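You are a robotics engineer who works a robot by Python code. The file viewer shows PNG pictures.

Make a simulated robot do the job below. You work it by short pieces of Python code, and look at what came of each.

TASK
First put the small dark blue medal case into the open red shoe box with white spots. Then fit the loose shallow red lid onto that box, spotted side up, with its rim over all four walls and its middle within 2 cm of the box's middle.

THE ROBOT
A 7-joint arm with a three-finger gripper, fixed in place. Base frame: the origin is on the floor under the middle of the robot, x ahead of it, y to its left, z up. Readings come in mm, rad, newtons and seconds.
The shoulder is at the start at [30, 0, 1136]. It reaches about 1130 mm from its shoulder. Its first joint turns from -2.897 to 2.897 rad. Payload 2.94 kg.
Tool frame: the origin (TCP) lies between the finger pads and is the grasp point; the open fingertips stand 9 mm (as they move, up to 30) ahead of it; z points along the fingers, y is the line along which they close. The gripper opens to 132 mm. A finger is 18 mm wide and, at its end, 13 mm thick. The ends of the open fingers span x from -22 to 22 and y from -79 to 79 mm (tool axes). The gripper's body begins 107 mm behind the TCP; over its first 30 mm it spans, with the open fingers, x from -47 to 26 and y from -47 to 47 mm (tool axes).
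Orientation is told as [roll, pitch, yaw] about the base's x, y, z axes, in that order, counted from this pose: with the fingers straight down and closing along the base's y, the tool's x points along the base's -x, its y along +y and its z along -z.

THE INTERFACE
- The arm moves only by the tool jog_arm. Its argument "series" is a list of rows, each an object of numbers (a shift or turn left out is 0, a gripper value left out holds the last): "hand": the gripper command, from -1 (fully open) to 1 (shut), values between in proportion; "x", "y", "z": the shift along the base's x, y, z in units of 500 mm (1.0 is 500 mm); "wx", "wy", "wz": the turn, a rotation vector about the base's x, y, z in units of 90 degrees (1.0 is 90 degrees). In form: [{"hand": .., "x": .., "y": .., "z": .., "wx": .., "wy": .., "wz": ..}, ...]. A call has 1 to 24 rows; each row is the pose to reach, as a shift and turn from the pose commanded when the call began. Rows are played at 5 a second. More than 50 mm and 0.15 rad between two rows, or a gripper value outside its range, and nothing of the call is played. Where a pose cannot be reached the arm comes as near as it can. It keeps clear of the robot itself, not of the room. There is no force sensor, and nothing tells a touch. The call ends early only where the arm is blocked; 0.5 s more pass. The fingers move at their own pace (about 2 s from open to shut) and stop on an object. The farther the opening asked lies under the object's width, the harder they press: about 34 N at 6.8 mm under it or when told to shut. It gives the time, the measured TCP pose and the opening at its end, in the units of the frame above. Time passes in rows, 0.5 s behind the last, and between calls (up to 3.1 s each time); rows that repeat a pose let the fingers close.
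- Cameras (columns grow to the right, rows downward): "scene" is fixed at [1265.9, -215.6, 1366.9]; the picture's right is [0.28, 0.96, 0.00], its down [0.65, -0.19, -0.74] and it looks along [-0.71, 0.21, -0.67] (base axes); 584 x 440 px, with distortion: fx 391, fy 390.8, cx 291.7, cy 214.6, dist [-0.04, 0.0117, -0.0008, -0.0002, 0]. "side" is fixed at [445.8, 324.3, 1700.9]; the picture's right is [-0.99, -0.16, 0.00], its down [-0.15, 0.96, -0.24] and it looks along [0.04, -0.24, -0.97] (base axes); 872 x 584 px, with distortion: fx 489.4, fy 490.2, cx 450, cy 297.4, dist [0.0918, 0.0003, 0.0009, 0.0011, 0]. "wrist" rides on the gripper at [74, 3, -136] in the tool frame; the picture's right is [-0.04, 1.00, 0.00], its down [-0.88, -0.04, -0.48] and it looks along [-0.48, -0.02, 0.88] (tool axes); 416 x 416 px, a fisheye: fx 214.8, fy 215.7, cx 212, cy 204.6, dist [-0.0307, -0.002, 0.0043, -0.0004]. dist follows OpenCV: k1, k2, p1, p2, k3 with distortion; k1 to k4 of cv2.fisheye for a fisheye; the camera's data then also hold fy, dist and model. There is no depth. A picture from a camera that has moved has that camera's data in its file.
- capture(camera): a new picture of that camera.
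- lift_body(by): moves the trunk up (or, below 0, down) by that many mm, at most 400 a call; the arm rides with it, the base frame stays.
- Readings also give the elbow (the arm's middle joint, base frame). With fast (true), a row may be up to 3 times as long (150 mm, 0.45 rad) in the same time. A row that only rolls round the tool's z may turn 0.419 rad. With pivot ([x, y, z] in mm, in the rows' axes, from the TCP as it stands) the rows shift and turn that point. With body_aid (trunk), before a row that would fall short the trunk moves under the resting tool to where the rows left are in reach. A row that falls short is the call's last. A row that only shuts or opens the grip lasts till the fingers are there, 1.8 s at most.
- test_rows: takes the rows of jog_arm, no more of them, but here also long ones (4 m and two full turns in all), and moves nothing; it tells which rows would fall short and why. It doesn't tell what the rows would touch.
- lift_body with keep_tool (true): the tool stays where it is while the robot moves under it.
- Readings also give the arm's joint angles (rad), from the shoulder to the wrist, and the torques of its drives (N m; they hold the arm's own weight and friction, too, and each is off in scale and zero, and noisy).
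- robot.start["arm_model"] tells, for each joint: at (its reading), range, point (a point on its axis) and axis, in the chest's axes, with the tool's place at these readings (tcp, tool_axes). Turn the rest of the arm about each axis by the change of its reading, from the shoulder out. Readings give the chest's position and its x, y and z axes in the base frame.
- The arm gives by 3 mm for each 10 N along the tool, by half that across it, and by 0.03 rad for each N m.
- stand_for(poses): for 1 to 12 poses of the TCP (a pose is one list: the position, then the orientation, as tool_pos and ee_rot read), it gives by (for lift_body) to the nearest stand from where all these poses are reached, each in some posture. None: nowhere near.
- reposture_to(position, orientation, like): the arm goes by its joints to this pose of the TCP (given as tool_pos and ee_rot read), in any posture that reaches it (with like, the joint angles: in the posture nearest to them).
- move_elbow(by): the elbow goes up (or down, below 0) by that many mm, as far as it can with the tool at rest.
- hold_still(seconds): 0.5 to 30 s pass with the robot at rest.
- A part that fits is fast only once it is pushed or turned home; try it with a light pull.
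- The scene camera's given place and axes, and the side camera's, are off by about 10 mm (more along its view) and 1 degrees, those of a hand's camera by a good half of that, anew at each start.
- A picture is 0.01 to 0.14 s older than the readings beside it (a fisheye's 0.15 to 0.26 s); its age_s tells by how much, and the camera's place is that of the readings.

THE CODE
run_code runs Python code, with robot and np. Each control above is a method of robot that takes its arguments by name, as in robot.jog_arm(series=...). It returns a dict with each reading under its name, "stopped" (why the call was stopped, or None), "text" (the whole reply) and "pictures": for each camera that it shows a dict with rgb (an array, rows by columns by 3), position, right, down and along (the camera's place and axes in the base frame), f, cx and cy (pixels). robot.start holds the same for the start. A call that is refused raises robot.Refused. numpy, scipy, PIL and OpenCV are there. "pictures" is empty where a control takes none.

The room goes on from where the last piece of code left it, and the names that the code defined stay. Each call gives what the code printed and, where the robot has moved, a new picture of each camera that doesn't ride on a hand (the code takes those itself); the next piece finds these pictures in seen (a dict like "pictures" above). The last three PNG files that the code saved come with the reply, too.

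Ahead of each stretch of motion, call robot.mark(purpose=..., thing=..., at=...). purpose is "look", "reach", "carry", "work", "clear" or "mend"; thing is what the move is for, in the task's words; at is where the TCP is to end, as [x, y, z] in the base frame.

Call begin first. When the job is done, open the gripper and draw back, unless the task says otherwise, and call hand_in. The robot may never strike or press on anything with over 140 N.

Request:
begin()

```text
The code runs in /workdir/runs/start0.
time: 0.0
tool_pos: [674.3, -82.4, 940.9]
ee_rot: [-0.001, 0.001, 0.0]
finger_gap: 132.0
joint angles: [0.129, 0.464, 0.421, 1.382, 0.0, 0.871, -0.129]
joint torques: [0.73, -32.11, -24.73, -11.66, -0.07, 0.37, -0.05]
elbow: [326.5, -39.8, 1449.0]
trunk travel left (down, up): [-200.0, 340.0]
chest position: [5.9, 1.1, 1134.0]
chest axes: [[1.0, -0.0002, -0.0055], [0.0002, 1.0, -0.0003], [0.0055, 0.0003, 1.0]]
at 0 s; pictures: scene, side
```

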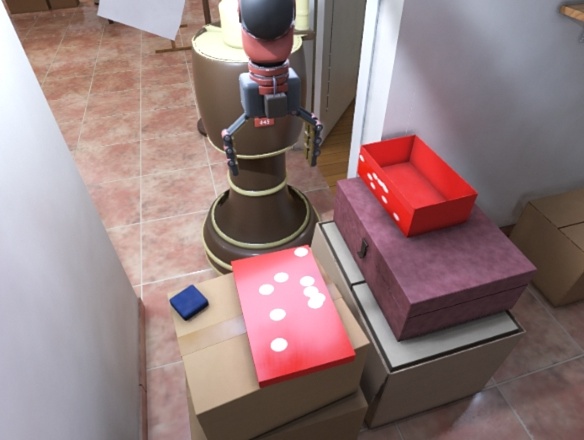

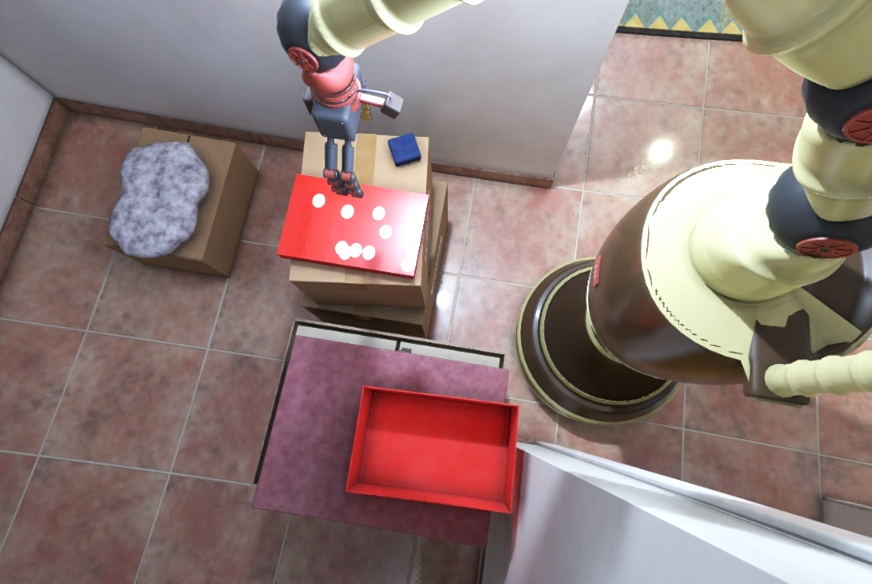

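```python
import cv2, json
from PIL import Image
print(robot.start.keys())
for k,v in robot.start.items():
    if k not in('pictures',): print(k, v)
P={}
for c in ['scene','side','wrist']:
    r=robot.capture(camera=c)
    p=r['pictures'][c]; P[c]=p
    print(c,{k:v for k,v in p.items() if k!='rgb'})
def up(img,box,s,name):
    x0,y0,x1,y1=box
    im=Image.fromarray(img).crop(box).resize(((x1-x0)*s,(y1-y0)*s),Image.BICUBIC); im.save(name)
up(P['scene']['rgb'],(150,110,560,440),3,'a.png')
up(P['side']['rgb'],(230,100,560,560),3,'b.png')
up(P['wrist']['rgb'],(0,0,416,416),2,'c.png')
```

```text
dict_keys(['stopped', 'text', 'time', 'tool_pos', 'ee_rot', 'finger_gap', 'joint angles', 'joint torques', 'elbow', 'trunk travel left (down, up)', 'chest position', 'chest axes', 'pictures', 'arm_model'])
stopped None
text time: 0.0
tool_pos: [674.3, -82.4, 940.9]
ee_rot: [-0.001, 0.001, 0.0]
finger_gap: 132.0
joint angles: [0.129, 0.464, 0.421, 1.382, 0.0, 0.871, -0.129]
joint torques: [0.73, -32.11, -24.73, -11.66, -0.07, 0.37, -0.05]
elbow: [326.5, -39.8, 1449.0]
trunk travel left (down, up): [-200.0, 340.0]
chest position: [5.9, 1.1, 1134.0]
chest axes: [[1.0, -0.0002, -0.0055], [0.0002, 1.0, -0.0003], [0.0055, 0.0003, 1.0]]
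time 0.0
tool_pos [674.3, -82.4, 940.9]
ee_rot [-0.001, 0.001, 0.0]
finger_gap 132.0
joint angles [0.129, 0.464, 0.421, 1.382, 0.0, 0.871, -0.129]
joint torques [0.73, -32.11, -24.73, -11.66, -0.07, 0.37, -0.05]
elbow [326.5, -39.8, 1449.0]
trunk travel left (down, up) [-200.0, 340.0]
chest position [5.9, 1.1, 1134.0]
chest axes [[1.0, -0.0002, -0.0055], [0.0002, 1.0, -0.0003], [0.0055, 0.0003, 1.0]]
arm_model {'at': [0.12898, 0.46373, 0.42028, 1.38195, 0.0007, 0.87127, -0.12933], 'range': [[-2.86234, 2.86234], [-1.46608, 2.05949], [-0.45379, 1.65806], [0.03491, 2.56563], [-2.86234, 2.86234], [-2.00713, 2.00713], [-3.00197, 3.00197]], 'point': [[24.7, -0.3, -176.8], [23.7, -0.3, 1.2], [121.8, -13.3, 201.7], [318.8, -38.9, 312.5], [446.1, -55.4, 260.5], [660.9, -83.1, 81.9], [661.6, -83.1, 11.9]], 'axis': [[0.0055, 0.0003, -1.0], [0.1287, 0.9917, 0.001], [0.1287, 0.9917, 0.001], [0.1287, 0.9917, 0.001], [0.7652, -0.0987, -0.6362], [0.1291, 0.9916, 0.0015], [0.0101, 0.0002, -0.9999]], 'slides': [False, False, False, False, False, False, False], 'tcp': [663.6, -83.0, -186.0], 'tool_axes': [[-0.9999, 0.0002, -0.0101], [0.0002, 1.0, 0.0002], [0.0101, 0.0002, -0.9999]]}
scene {'position': array([1265.9, -215.6, 1366.9]), 'right': array([0.2819, 0.9594, 0.    ]), 'down': array([ 0.6461, -0.1898, -0.7393]), 'along': array([-0.7093,  0.2084, -0.6734]), 'f': 391.0, 'cx': 291.7, 'cy': 214.6, 'fy': 390.8, 'dist': array([-0.04  ,  0.0117, -0.0008, -0.0002,  0.    ]), 'model': 'radial', 'age_s': 0.09}
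side {'position': array([ 445.8,  324.3, 1700.9]), 'right': array([-0.9873, -0.159 ,  0.    ]), 'down': array([-0.1543,  0.958 , -0.2416]), 'along': array([ 0.0384, -0.2385, -0.9704]), 'f': 489.4, 'cx': 450.0, 'cy': 297.4, 'fy': 490.2, 'dist': array([0.0918, 0.0003, 0.0009, 0.0011, 0.    ]), 'model': 'radial', 'age_s': 0.064}
wrist {'position': array([ 600.1,  -79.6, 1077.1]), 'right': array([4.38e-02, 9.99e-01, 6.00e-04]), 'down': array([ 0.8792, -0.0388,  0.4749]), 'along': array([ 0.4745, -0.0202, -0.88  ]), 'f': 214.8, 'cx': 212.0, 'cy': 204.6, 'fy': 215.7, 'dist': array([-0.0307, -0.002 ,  0.0043, -0.0004]), 'model': 'fisheye', 'age_s': 0.182}
at 0 s; pictures: a.png, b.png, c.png
```

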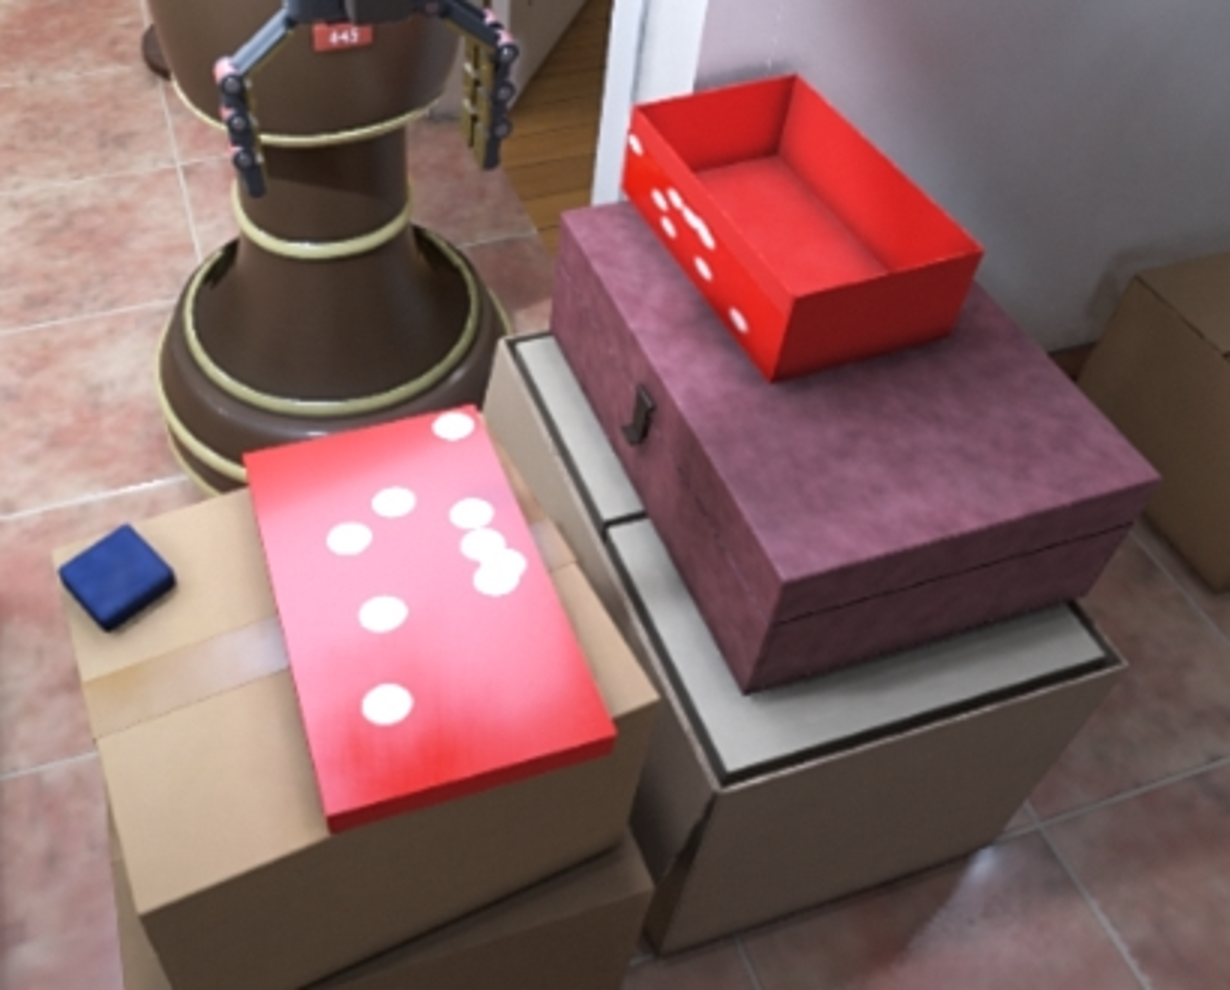

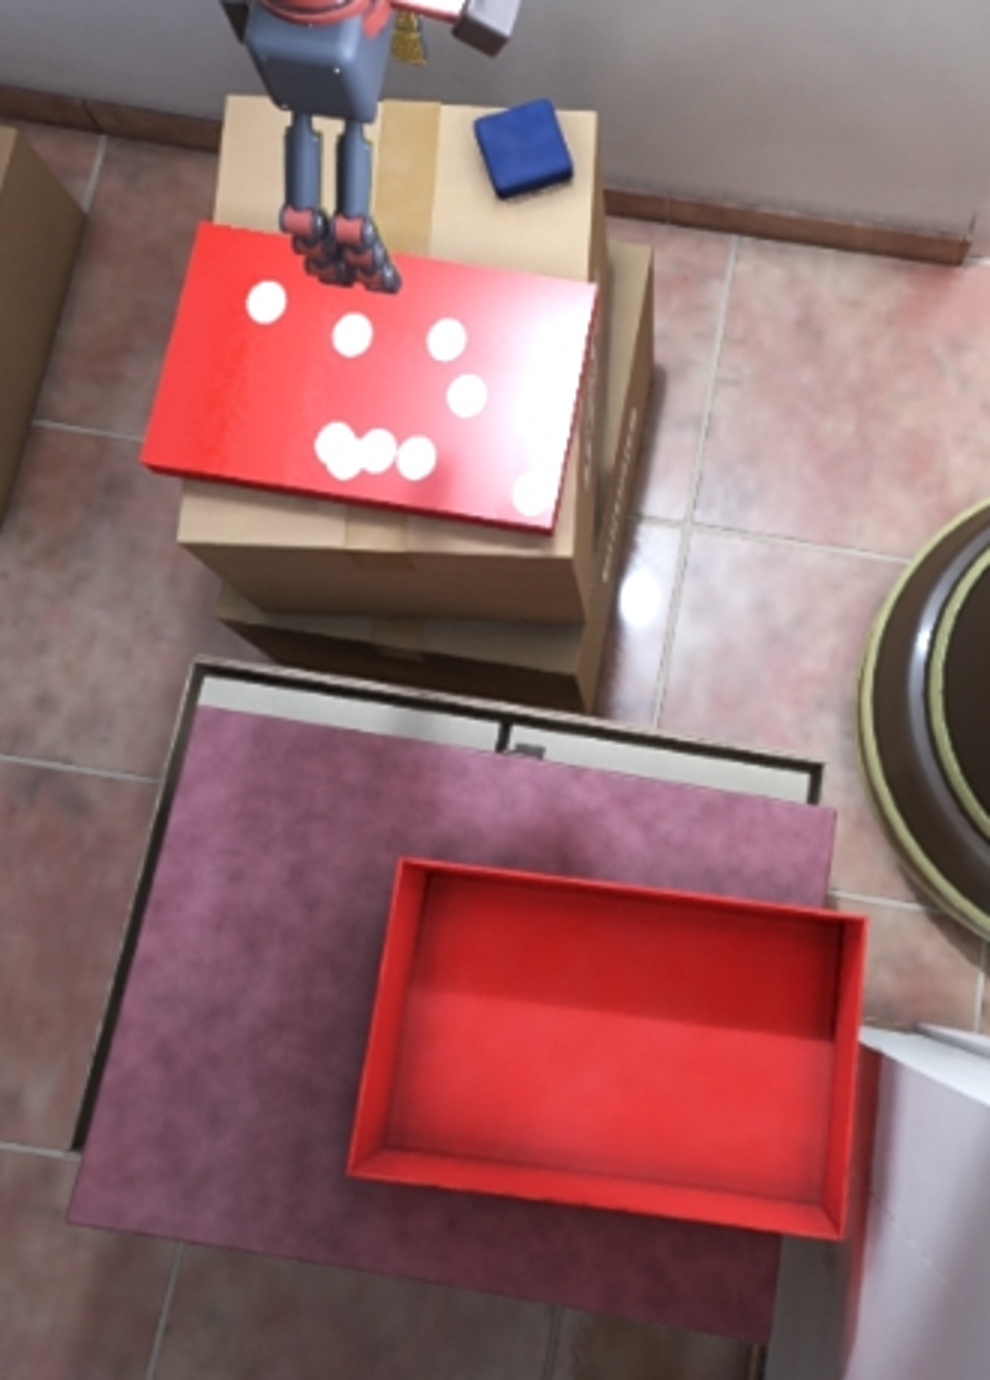

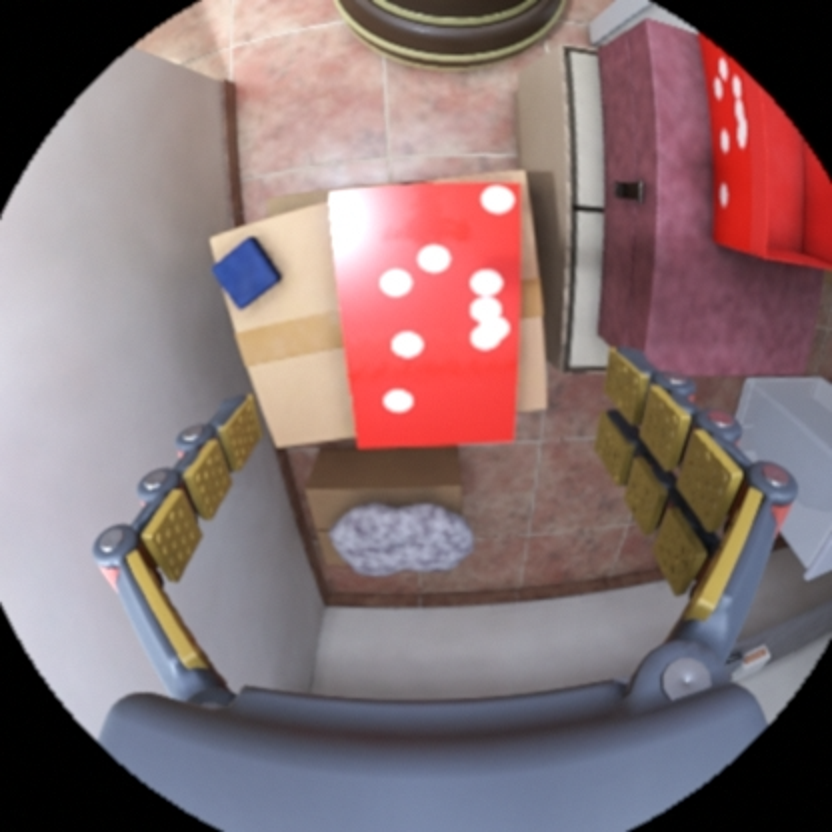

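```python
def avgcap(c,n=6):
    ims=[]
    for i in range(n):
        p=robot.capture(camera=c)['pictures'][c]; ims.append(p['rgb'].astype(float))
    p=dict(p); p['rgb']=np.clip(np.mean(ims,0)+.5,0,255).astype(np.uint8); return p
P0={c:avgcap(c) for c in ['scene','side','wrist']}
from PIL import ImageDraw
def crop(img,box,s,grid=10,pts=None,gamma=1):
    x0,y0,x1,y1=box
    if gamma!=1: img=(255*(img/255.)**gamma).astype(np.uint8)
    im=Image.fromarray(img).crop(box).resize(((x1-x0)*s,(y1-y0)*s),Image.BICUBIC)
    d=ImageDraw.Draw(im)
    if grid:
        for x in range((x0//grid+1)*grid,x1,grid):
            X=(x-x0+.5)*s; d.line([(X,0),(X,8)],fill=(0,255,0)); d.text((X+2,8),str(x),fill=(0,255,0))
        for y in range((y0//grid+1)*grid,y1,grid):
            Y=(y-y0+.5)*s; d.line([(0,Y),(8,Y)],fill=(0,255,0)); d.text((10,Y-5),str(y),fill=(0,255,0))
    if pts is not None:
        for p in pts:
            X=(p[0]-x0+.5)*s;Y=(p[1]-y0+.5)*s
            d.ellipse([X-2,Y-2,X+2,Y+2],outline=(0,255,255))
    return im
crop(P0['scene']['rgb'],(160,230,380,430),6).save('a.png')
crop(P0['side']['rgb'],(265,120,455,320),6).save('b.png')
crop(P0['wrist']['rgb'],(95,75,285,235),6).save('c.png')
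```

```text
at 0 s; pictures: a.png, b.png, c.png
```

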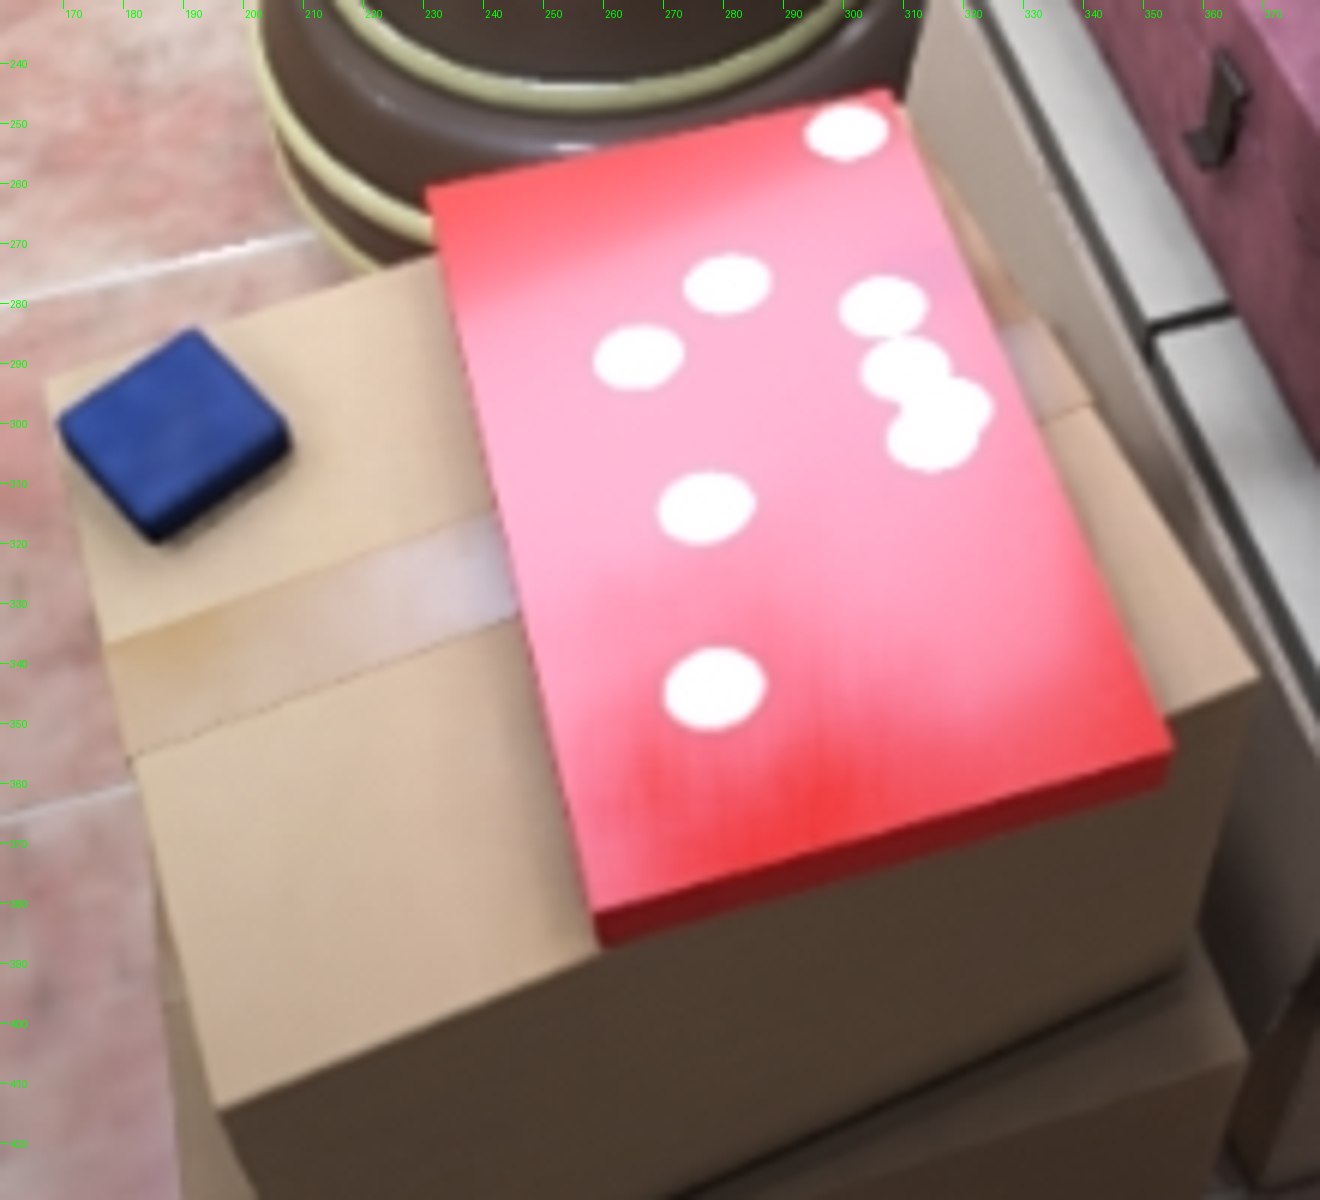

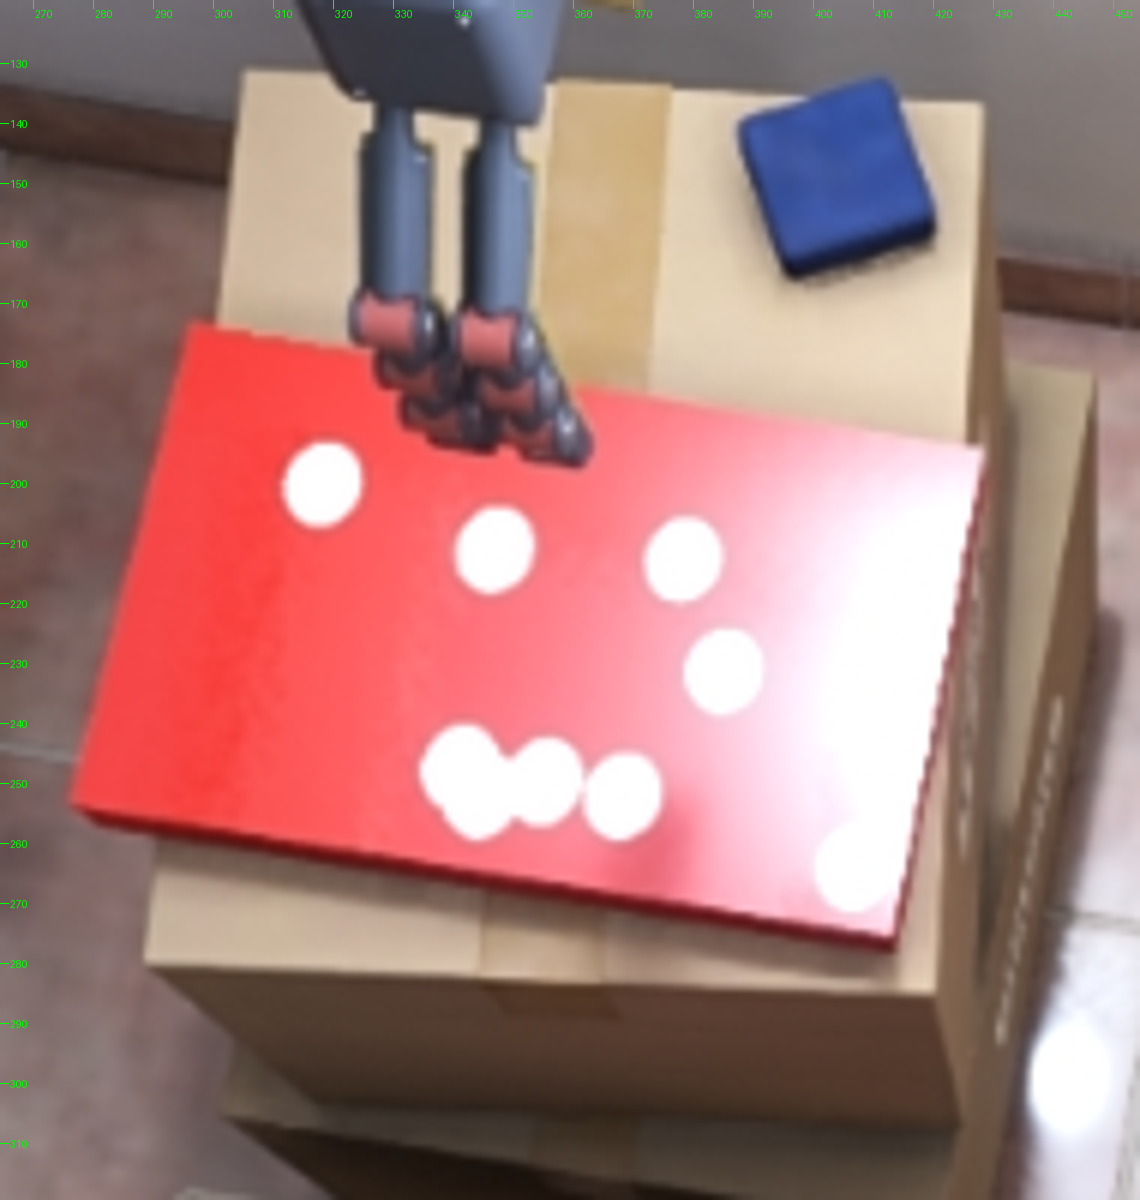

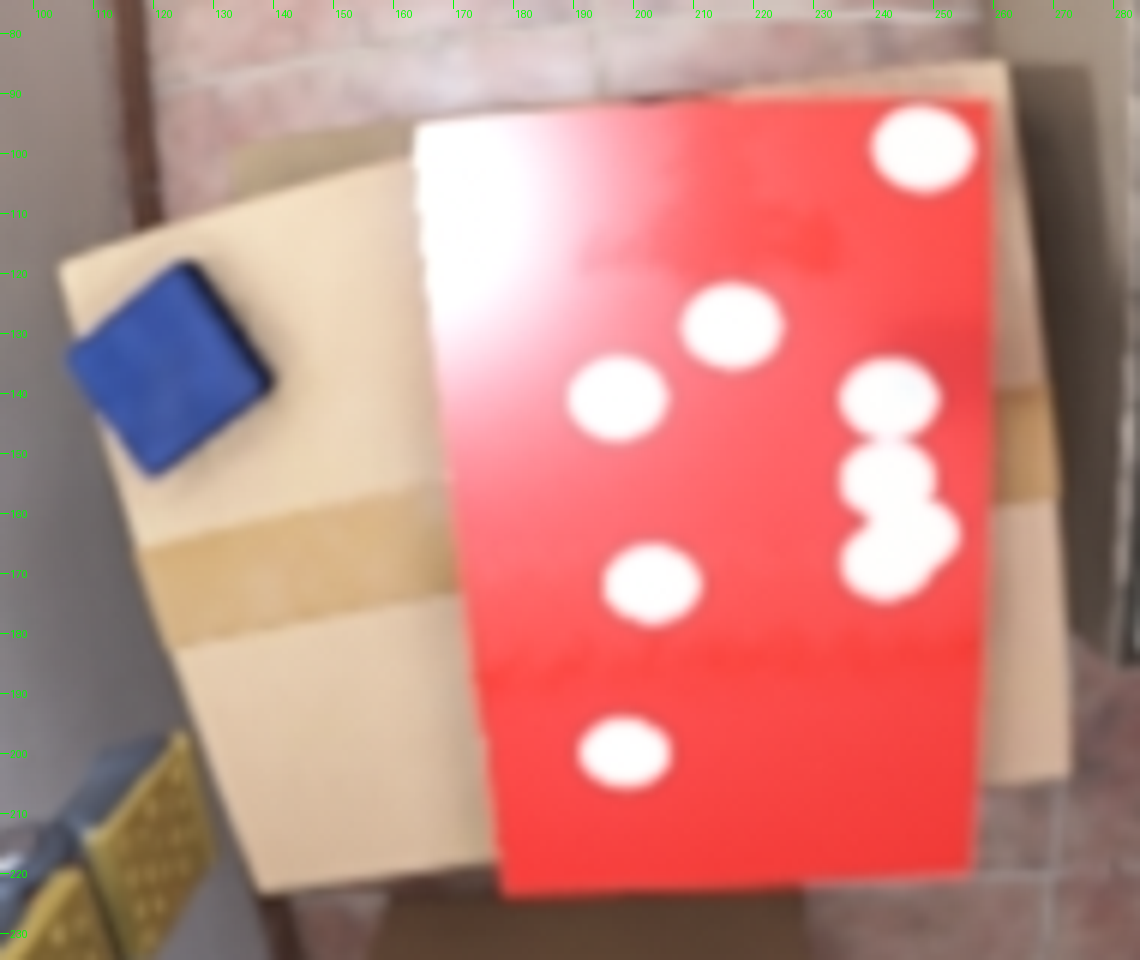

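```python
crop(P0['scene']['rgb'],(325,120,545,350),6).save('a.png')
crop(P0['side']['rgb'],(330,355,540,530),6).save('b.png')
crop(P0['wrist']['rgb'],(270,0,416,200),6).save('c.png')
```

```text
at 0 s; pictures: a.png, b.png, c.png
```

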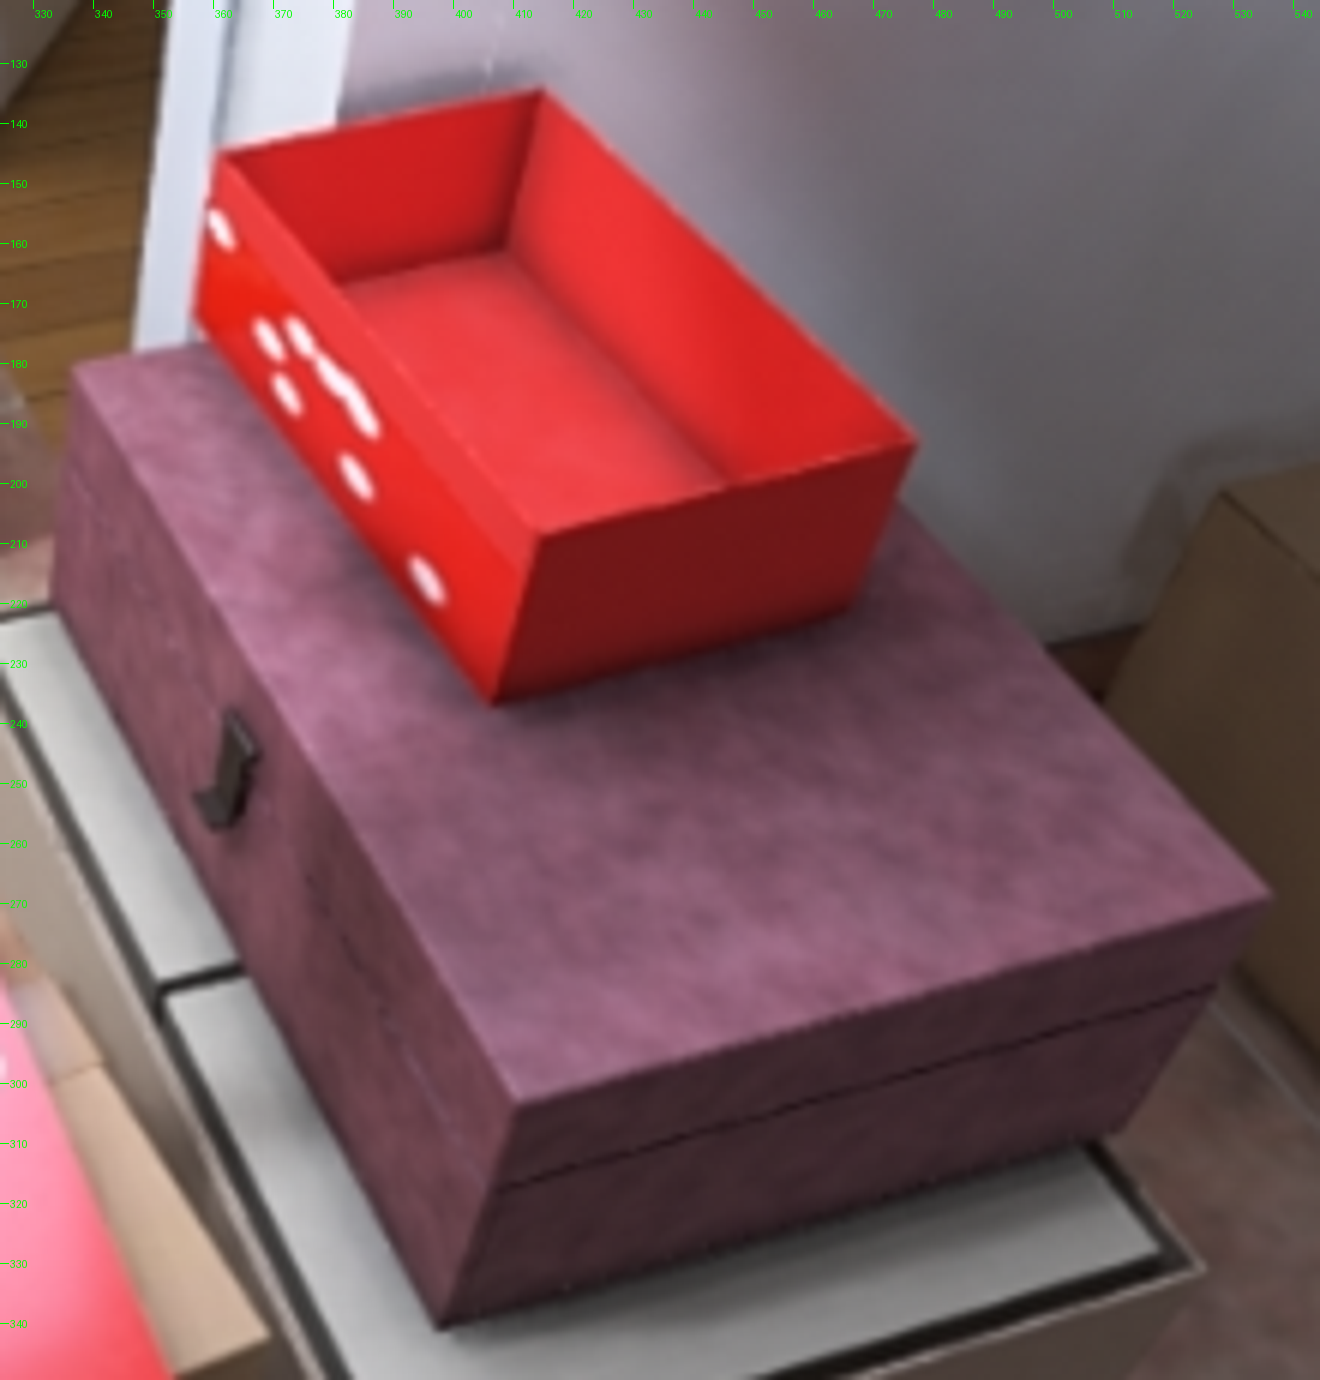

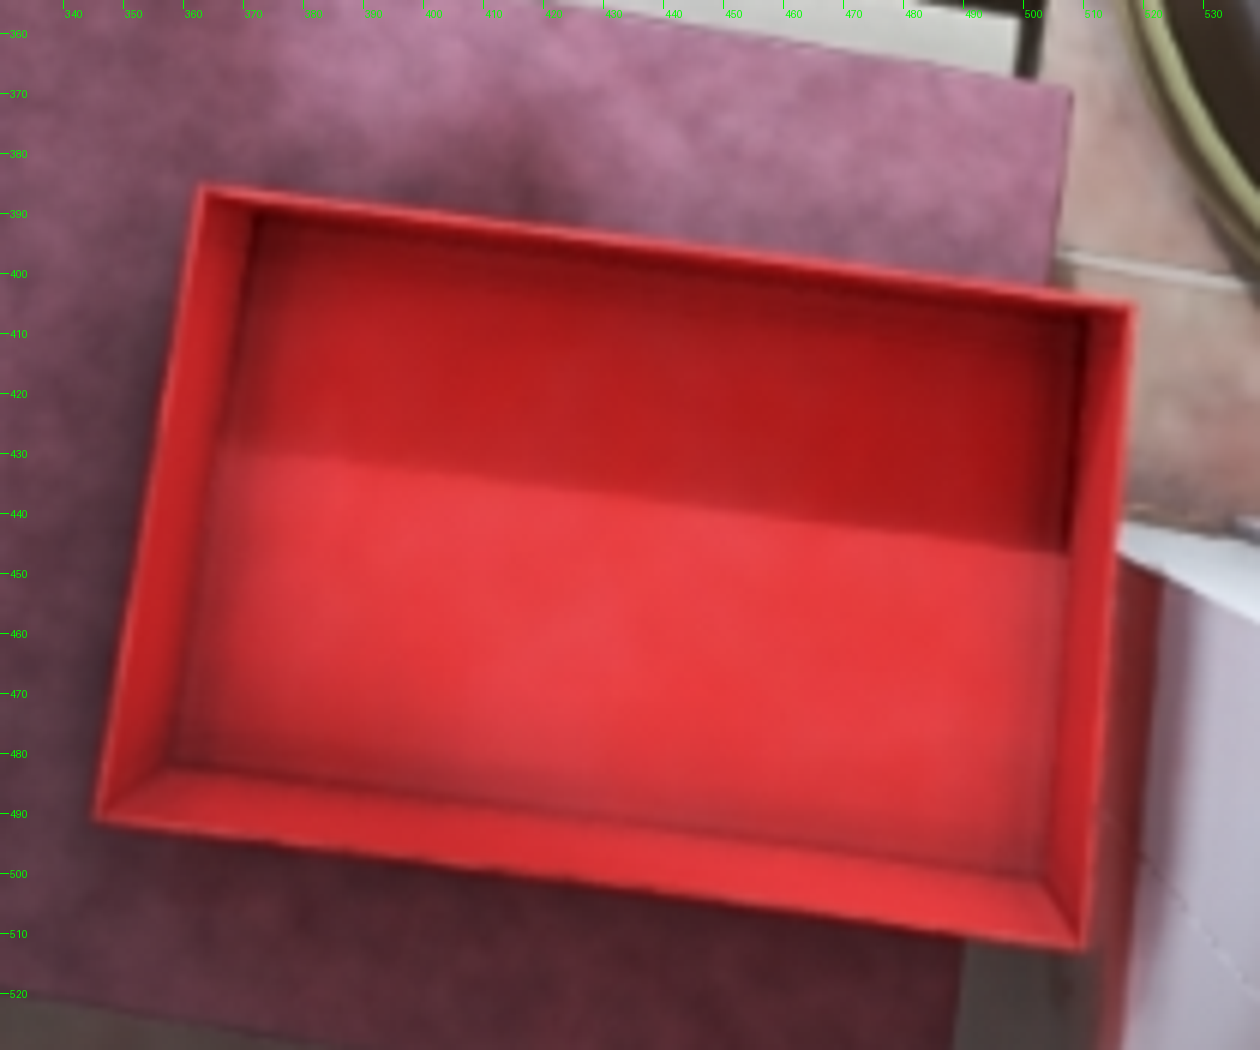

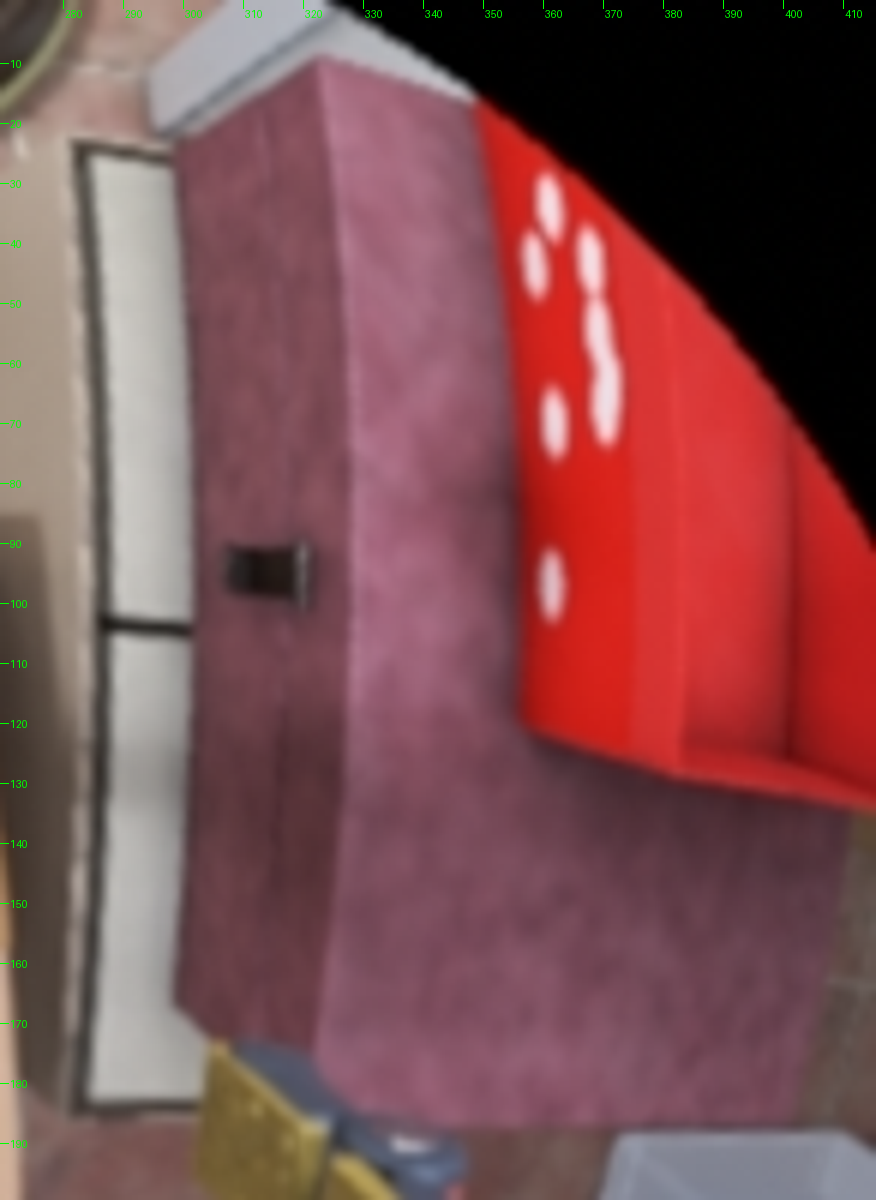

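```python
from scipy.spatial.transform import Rotation as Rot
from scipy.optimize import least_squares
def camRt(p,d=None):
    R=np.array([p['right'],p['down'],p['along']],float)
    u,_,vt=np.linalg.svd(R);R=u@vt
    t=np.array(p['position'],float)
    if d is not None:
        t=t+R.T@d[:3]; R=Rot.from_rotvec(d[3:6]).as_matrix()@R
    return R,t
def proj(p,X,d=None):
    R,t=camRt(p,d); X=np.atleast_2d(X); c=(X-t)@R.T
    k=p['dist']
    if p['model']=='fisheye':
        r=np.hypot(c[:,0],c[:,1]); th=np.arctan2(r,c[:,2])
        td=th*(1+k[0]*th**2+k[1]*th**4+k[2]*th**6+k[3]*th**8)
        x=c[:,0]/r*td;y=c[:,1]/r*td
    else:
        a=c[:,0]/c[:,2];b=c[:,1]/c[:,2];r2=a*a+b*b
        f=1+k[0]*r2+k[1]*r2**2+k[4]*r2**3
        x=a*f+2*k[2]*a*b+k[3]*(r2+2*a*a); y=b*f+k[2]*(r2+2*b*b)+2*k[3]*a*b
    return np.stack([p['f']*x+p['cx'],p['fy']*y+p['cy']],1)
def ray(p,uv,d=None):
    R,t=camRt(p,d)
    K=np.array([[p['f'],0,p['cx']],[0,p['fy'],p['cy']],[0,0,1]])
    if p['model']=='fisheye':
        x=(uv[0]-p['cx'])/p['f'];y=(uv[1]-p['cy'])/p['fy'];td=np.hypot(x,y);th=td;k=p['dist']
        for i in range(20): th=td/(1+k[0]*th**2+k[1]*th**4+k[2]*th**6+k[3]*th**8)
        v=np.array([x/td*np.sin(th),y/td*np.sin(th),np.cos(th)])
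    else:
        a=cv2.undistortPoints(np.array([[uv]],float),K,np.array(p['dist']))[0,0]; v=np.array([a[0],a[1],1]);v/=np.linalg.norm(v)
    return t,R.T@v
def onz(p,uv,z,d=None):
    t,v=ray(p,uv,d); return t+v*(z-t[2])/v[2]
def tri(rs):
    A=np.zeros((3,3));b=np.zeros(3)
    for t,v in rs:
        M=np.eye(3)-np.outer(v,v);A+=M;b+=M@t
    return np.linalg.solve(A,b)
def cv(o,s,D): return {k:np.array([o[0]+v[0]/s-.5,o[1]+v[1]/s-.5]) for k,v in D.items()}
O={'scene':{},'side':{},'wrist':{}}
O['scene'].update(cv((160,230),6,dict(L1=(425,187),L2=(890,88),L3=(1175,745),L4=(592,912),L4b=(601,950),L3b=(1165,783),s1=(714,688),s2=(706,508),s3=(638,357),s4=(727,284),s5=(883,307),s6=(846,132),C1=(44,380),C4=(218,1110),C3=(1260,678))))
O['side'].update(cv((265,120),6,dict(L4=(189,321),L1=(985,448),L2=(893,938),L3=(70,803),L2b=(893,953),L3b=(90,822),s1=(322,484),s2=(494,550),s3=(683,559),s4=(724,671),s5=(623,796),s6=(855,866),C4=(244,70),C1=(984,102),C2=(936,994),C3=(144,962))))
O['wrist'].update(cv((95,75),6,dict(L1=(415,124),L2=(992,99),L3=(973,876),L4=(501,897),s1=(625,752),s2=(652,583),s3=(617,398),s4=(732,325),s5=(889,398),s6=(923,148),C1=(58,264),C2=(1005,60),C3=(1071,776),C4=(260,893))))
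O['scene'].update(cv((325,120),6,dict(B1=(217,151),B2=(544,87),B3=(919,438),B4=(538,536),B4b=(495,708),B3b=(848,612),B1b=(193,318),T1=(72,367),T4=(517,1105),T3=(1273,893))))
O['side'].update(cv((330,355),6,dict(B4=(199,183),B1=(1137,303),B2=(1087,951),B3=(93,821),T1=(1073,89))))
O['side'].update(cv((230,100),3,dict(T4=(198,706),T3=(67,1221),T2=(770,1343))))
O['wrist'].update(cv((270,0),6,dict(T1=(320,54),B4b=(523,727))))
names=sorted(set(k for c in O for k in O[c]))
X0={}
for n in names:
    rs=[ray(P0[c],O[c][n]) for c in O if n in O[c]]
    if len(rs)>1: X0[n]=tri(rs); print(n,X0[n].round(1),len(rs))
```

```text
B1 [320.2 279.6 710.4] 2
B2 [313.8 473.2 712.3] 2
B3 [625.1 486.4 707.6] 2
B4 [633.  290.6 705.3] 2
B4b [628.9 304.8 588.9] 2
C1 [ 614.6 -354.1  572.6] 3
C2 [564.9  33.  587.7] 2
C3 [879.3  73.2 571.8] 3
C4 [ 927.2 -316.9  570.1] 3
L1 [ 583.4 -184.4  605.2] 3
L2 [584.   23.7 605.7] 3
L3 [910.   22.5 603.7] 3
L3b [912.   19.6 578.8] 2
L4 [ 911.2 -186.2  602.6] 3
T1 [336.8 200.9 599.1] 3
T3 [826.9 558.8 597.9] 2
T4 [826.4 199.4 593. ] 2
s1 [ 843.1 -125.9  601.7] 3
s2 [ 769.7 -109.6  602. ] 3
s3 [ 694.6 -118.   603.4] 3
s4 [669.1 -74.  604. ] 3
s5 [698.6 -16.4 604. ] 3
s6 [603.5  -2.6 605.6] 3
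at 0 s; pictures: none, as the robot has not moved
```

```python
def rect(q):
    cx,cy,yaw,L,W,z=q
    c,s=np.cos(yaw),np.sin(yaw)
    return np.array([[cx+c*a*L/2-s*b*W/2,cy+s*a*L/2+c*b*W/2,z] for a,b in [(-1,-1),(-1,1),(1,1),(1,-1)]])
def model(x):
    M={}
    for nm,q in zip('LBCT',x[18:42].reshape(4,6)):
        for i,p in enumerate(rect(q)): M[nm+str(i+1)]=p
    for i in range(1,5):
        M['L%db'%i]=np.r_[M['L%d'%i][:2],x[35]]
        M['B%db'%i]=np.r_[M['B%d'%i][:2],x[41]]
    for i in range(6): M['s%d'%(i+1)]=np.r_[x[42+2*i:44+2*i],x[23]]
    return M
x0=np.r_[np.zeros(18),[747,-81,0,327,208,604],[473,383,.03,312,195,708],[746,-141,.12,316,392,575],[581,380,0,490,360,596],np.concatenate([X0['s%d'%i][:2] for i in range(1,7)])]
cams=['scene','side','wrist']
sig={'scene':np.r_[6,6,10,[np.radians(.6)]*3],'side':np.r_[6,6,10,[np.radians(.6)]*3],'wrist':np.r_[3.5,3.5,5,[np.radians(.35)]*3]}
def res(x,verb=False):
    M=model(x);r=[]
    for i,c in enumerate(cams):
        d=x[6*i:6*i+6]
        for n,uv in O[c].items():
            e=proj(P0[c],M[n],d)[0]-uv; r+=list(e/.4)
            if verb and np.hypot(*e)>.6: print(c,n,e.round(2))
        r+=list(d/sig[c])
    return np.array(r)
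S=least_squares(res,x0,x_scale='jac',loss='soft_l1');x=S.x;res(x,True)
np.set_printoptions(suppress=True,precision=3,linewidth=150)
sd=np.sqrt(np.diag(np.linalg.inv(S.jac.T@S.jac)))
print(x[:18].reshape(3,6));print(x[18:42].reshape(4,6));print(sd[18:42].reshape(4,6))
D={c:x[6*i:6*i+6].copy() for i,c in enumerate(cams)};M=model(x)
for k in sorted(M):print(k,M[k].round(1))
crop(P0['scene']['rgb'],(160,275,220,330),14,grid=5).save('a.png')
crop(P0['side']['rgb'],(375,120,435,175),14,grid=5).save('b.png')
crop(P0['wrist']['rgb'],(95,108,155,163),14,grid=5).save('c.png')
```

```text
scene L3b [0.14 0.76]
scene C3 [ 0.03 -0.72]
scene B4b [-0.67  0.4 ]
scene T4 [ 0.22 -0.68]
side L2b [0.82 0.6 ]
side L3b [0.82 1.12]
side B4 [0.06 0.74]
wrist L4 [ 0.37 -0.54]
wrist B4b [-0.75 -0.25]
[[ 1.421 -4.612  0.698  0.01   0.008 -0.004]
 [-0.652 -0.938 -5.497  0.007  0.002  0.001]
 [-0.566 -0.267  4.188  0.002  0.008  0.   ]]
[[ 749.606  -83.717   -0.002  328.853  209.627  595.487]
 [ 469.674  385.882    0.041  317.603  197.809  694.323]
 [ 749.265 -143.498    0.122  316.87   395.629  564.965]
 [ 581.011  383.245   -0.001  493.814  364.129  585.106]]
[[3.932 3.581 0.005 3.409 2.245 7.801]
 [4.404 5.539 0.005 3.39  2.204 7.187]
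 [3.997 3.823 0.005 3.327 4.136 8.131]
 [4.263 5.578 0.005 5.206 3.898 7.981]]
B1 [315.1 280.5 694.3]
B1b [315.1 280.5 585.1]
B2 [306.9 478.2 694.3]
B2b [306.9 478.2 585.1]
B3 [624.3 491.2 694.3]
B3b [624.3 491.2 585.1]
B4 [632.4 293.6 694.3]
B4b [632.4 293.6 585.1]
C1 [ 616.  -359.1  565. ]
C2 [568.   33.6 565. ]
C3 [882.5  72.1 565. ]
C4 [ 930.5 -320.6  565. ]
L1 [ 585.  -188.2  595.5]
L1b [ 585.  -188.2  565. ]
L2 [585.4  21.4 595.5]
L2b [585.4  21.4 565. ]
L3 [914.2  20.8 595.5]
L3b [914.2  20.8 565. ]
L4 [ 913.8 -188.8  595.5]
L4b [ 913.8 -188.8  565. ]
T1 [333.9 201.4 585.1]
T2 [334.3 565.5 585.1]
T3 [828.1 565.1 585.1]
T4 [827.8 201.  585.1]
s1 [ 846.1 -128.5  595.5]
s2 [ 772.4 -112.2  595.5]
s3 [ 696.8 -120.8  595.5]
s4 [671.2 -76.6 595.5]
s5 [700.9 -18.5 595.5]
s6 [605.   -4.6 595.5]
at 0 s; pictures: a.png, b.png, c.png
```

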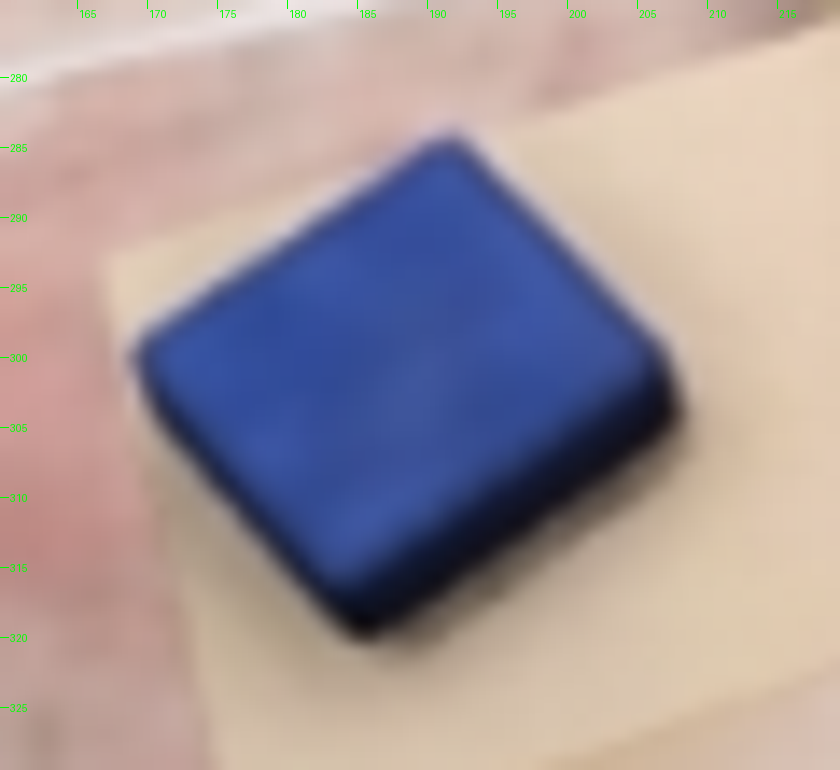

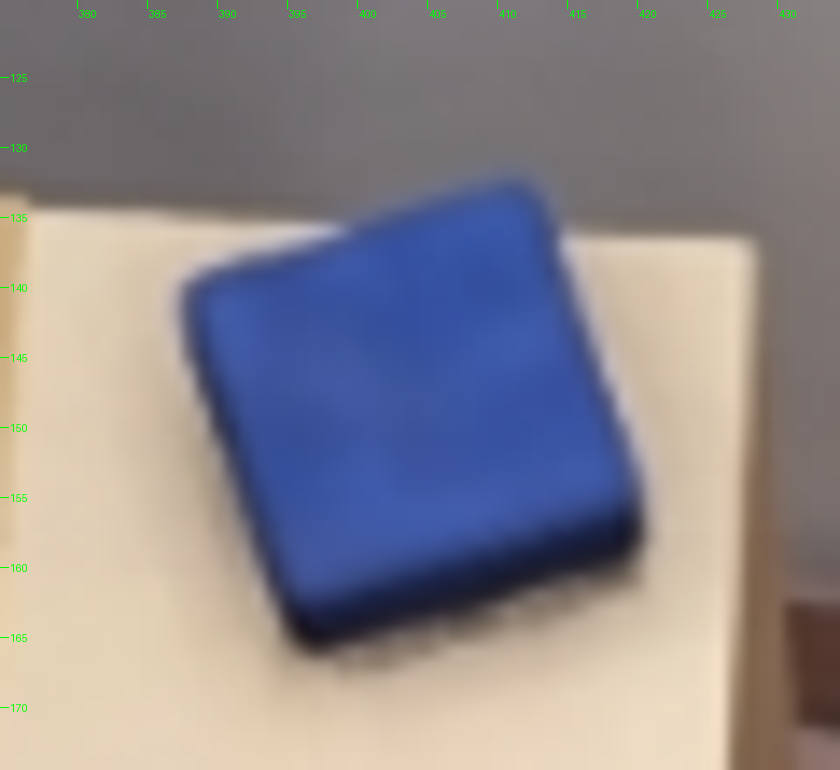

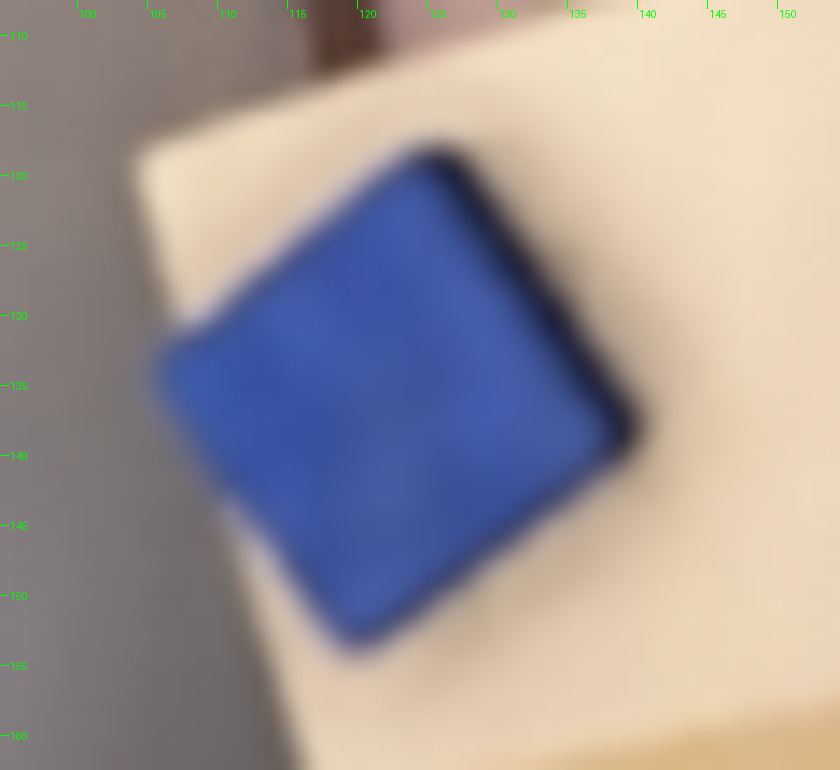

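```python
K={'scene':cv((160,275),14,dict(A=(452,122),B=(680,358),C=(340,592),D=(122,355),Bb=(695,420),Cb=(358,655))),
'side':cv((375,120),14,dict(C=(178,283),D=(530,165),A=(645,500),B=(295,615),Ab=(650,552),Bb=(305,665))),
'wrist':cv((95,108),14,dict(A=(418,135),B=(625,448),C=(355,672),D=(145,360)))}
for n in ['A','B','C','D','Bb']:
    print(n,tri([ray(P0[c],K[c][n],D[c]) for c in K if n in K[c]]).round(1))
for uv in [(62,110),(300,148),(550,187),(552,180)]: print('wall -y',onz(P0['side'],uv,0,D['side']).round())
for uv in [(517,445),(523,451)]: print('frame',onz(P0['side'],uv,0,D['side']).round())
crop(P0['scene']['rgb'],(0,0,584,440),2,grid=50).save('a.png')
crop(P0['side']['rgb'],(0,0,872,584),2,grid=50).save('b.png')
crop(P0['wrist']['rgb'],(0,0,416,416),3,grid=20).save('c.png')
```

```text
A [ 622.7 -291.8  587.9]
B [ 682.1 -260.6  585.7]
C [ 714.7 -319.7  587.8]
D [ 654.5 -353.   586. ]
Bb [ 681.8 -260.8  567. ]
wall -y [2051. -557.    0.]
wall -y [1174. -568.    0.]
wall -y [ 213. -563.    0.]
wall -y [ 209. -592.    0.]
frame [216. 378.   0.]
frame [194. 393.   0.]
at 0 s; pictures: a.png, b.png, c.png
```

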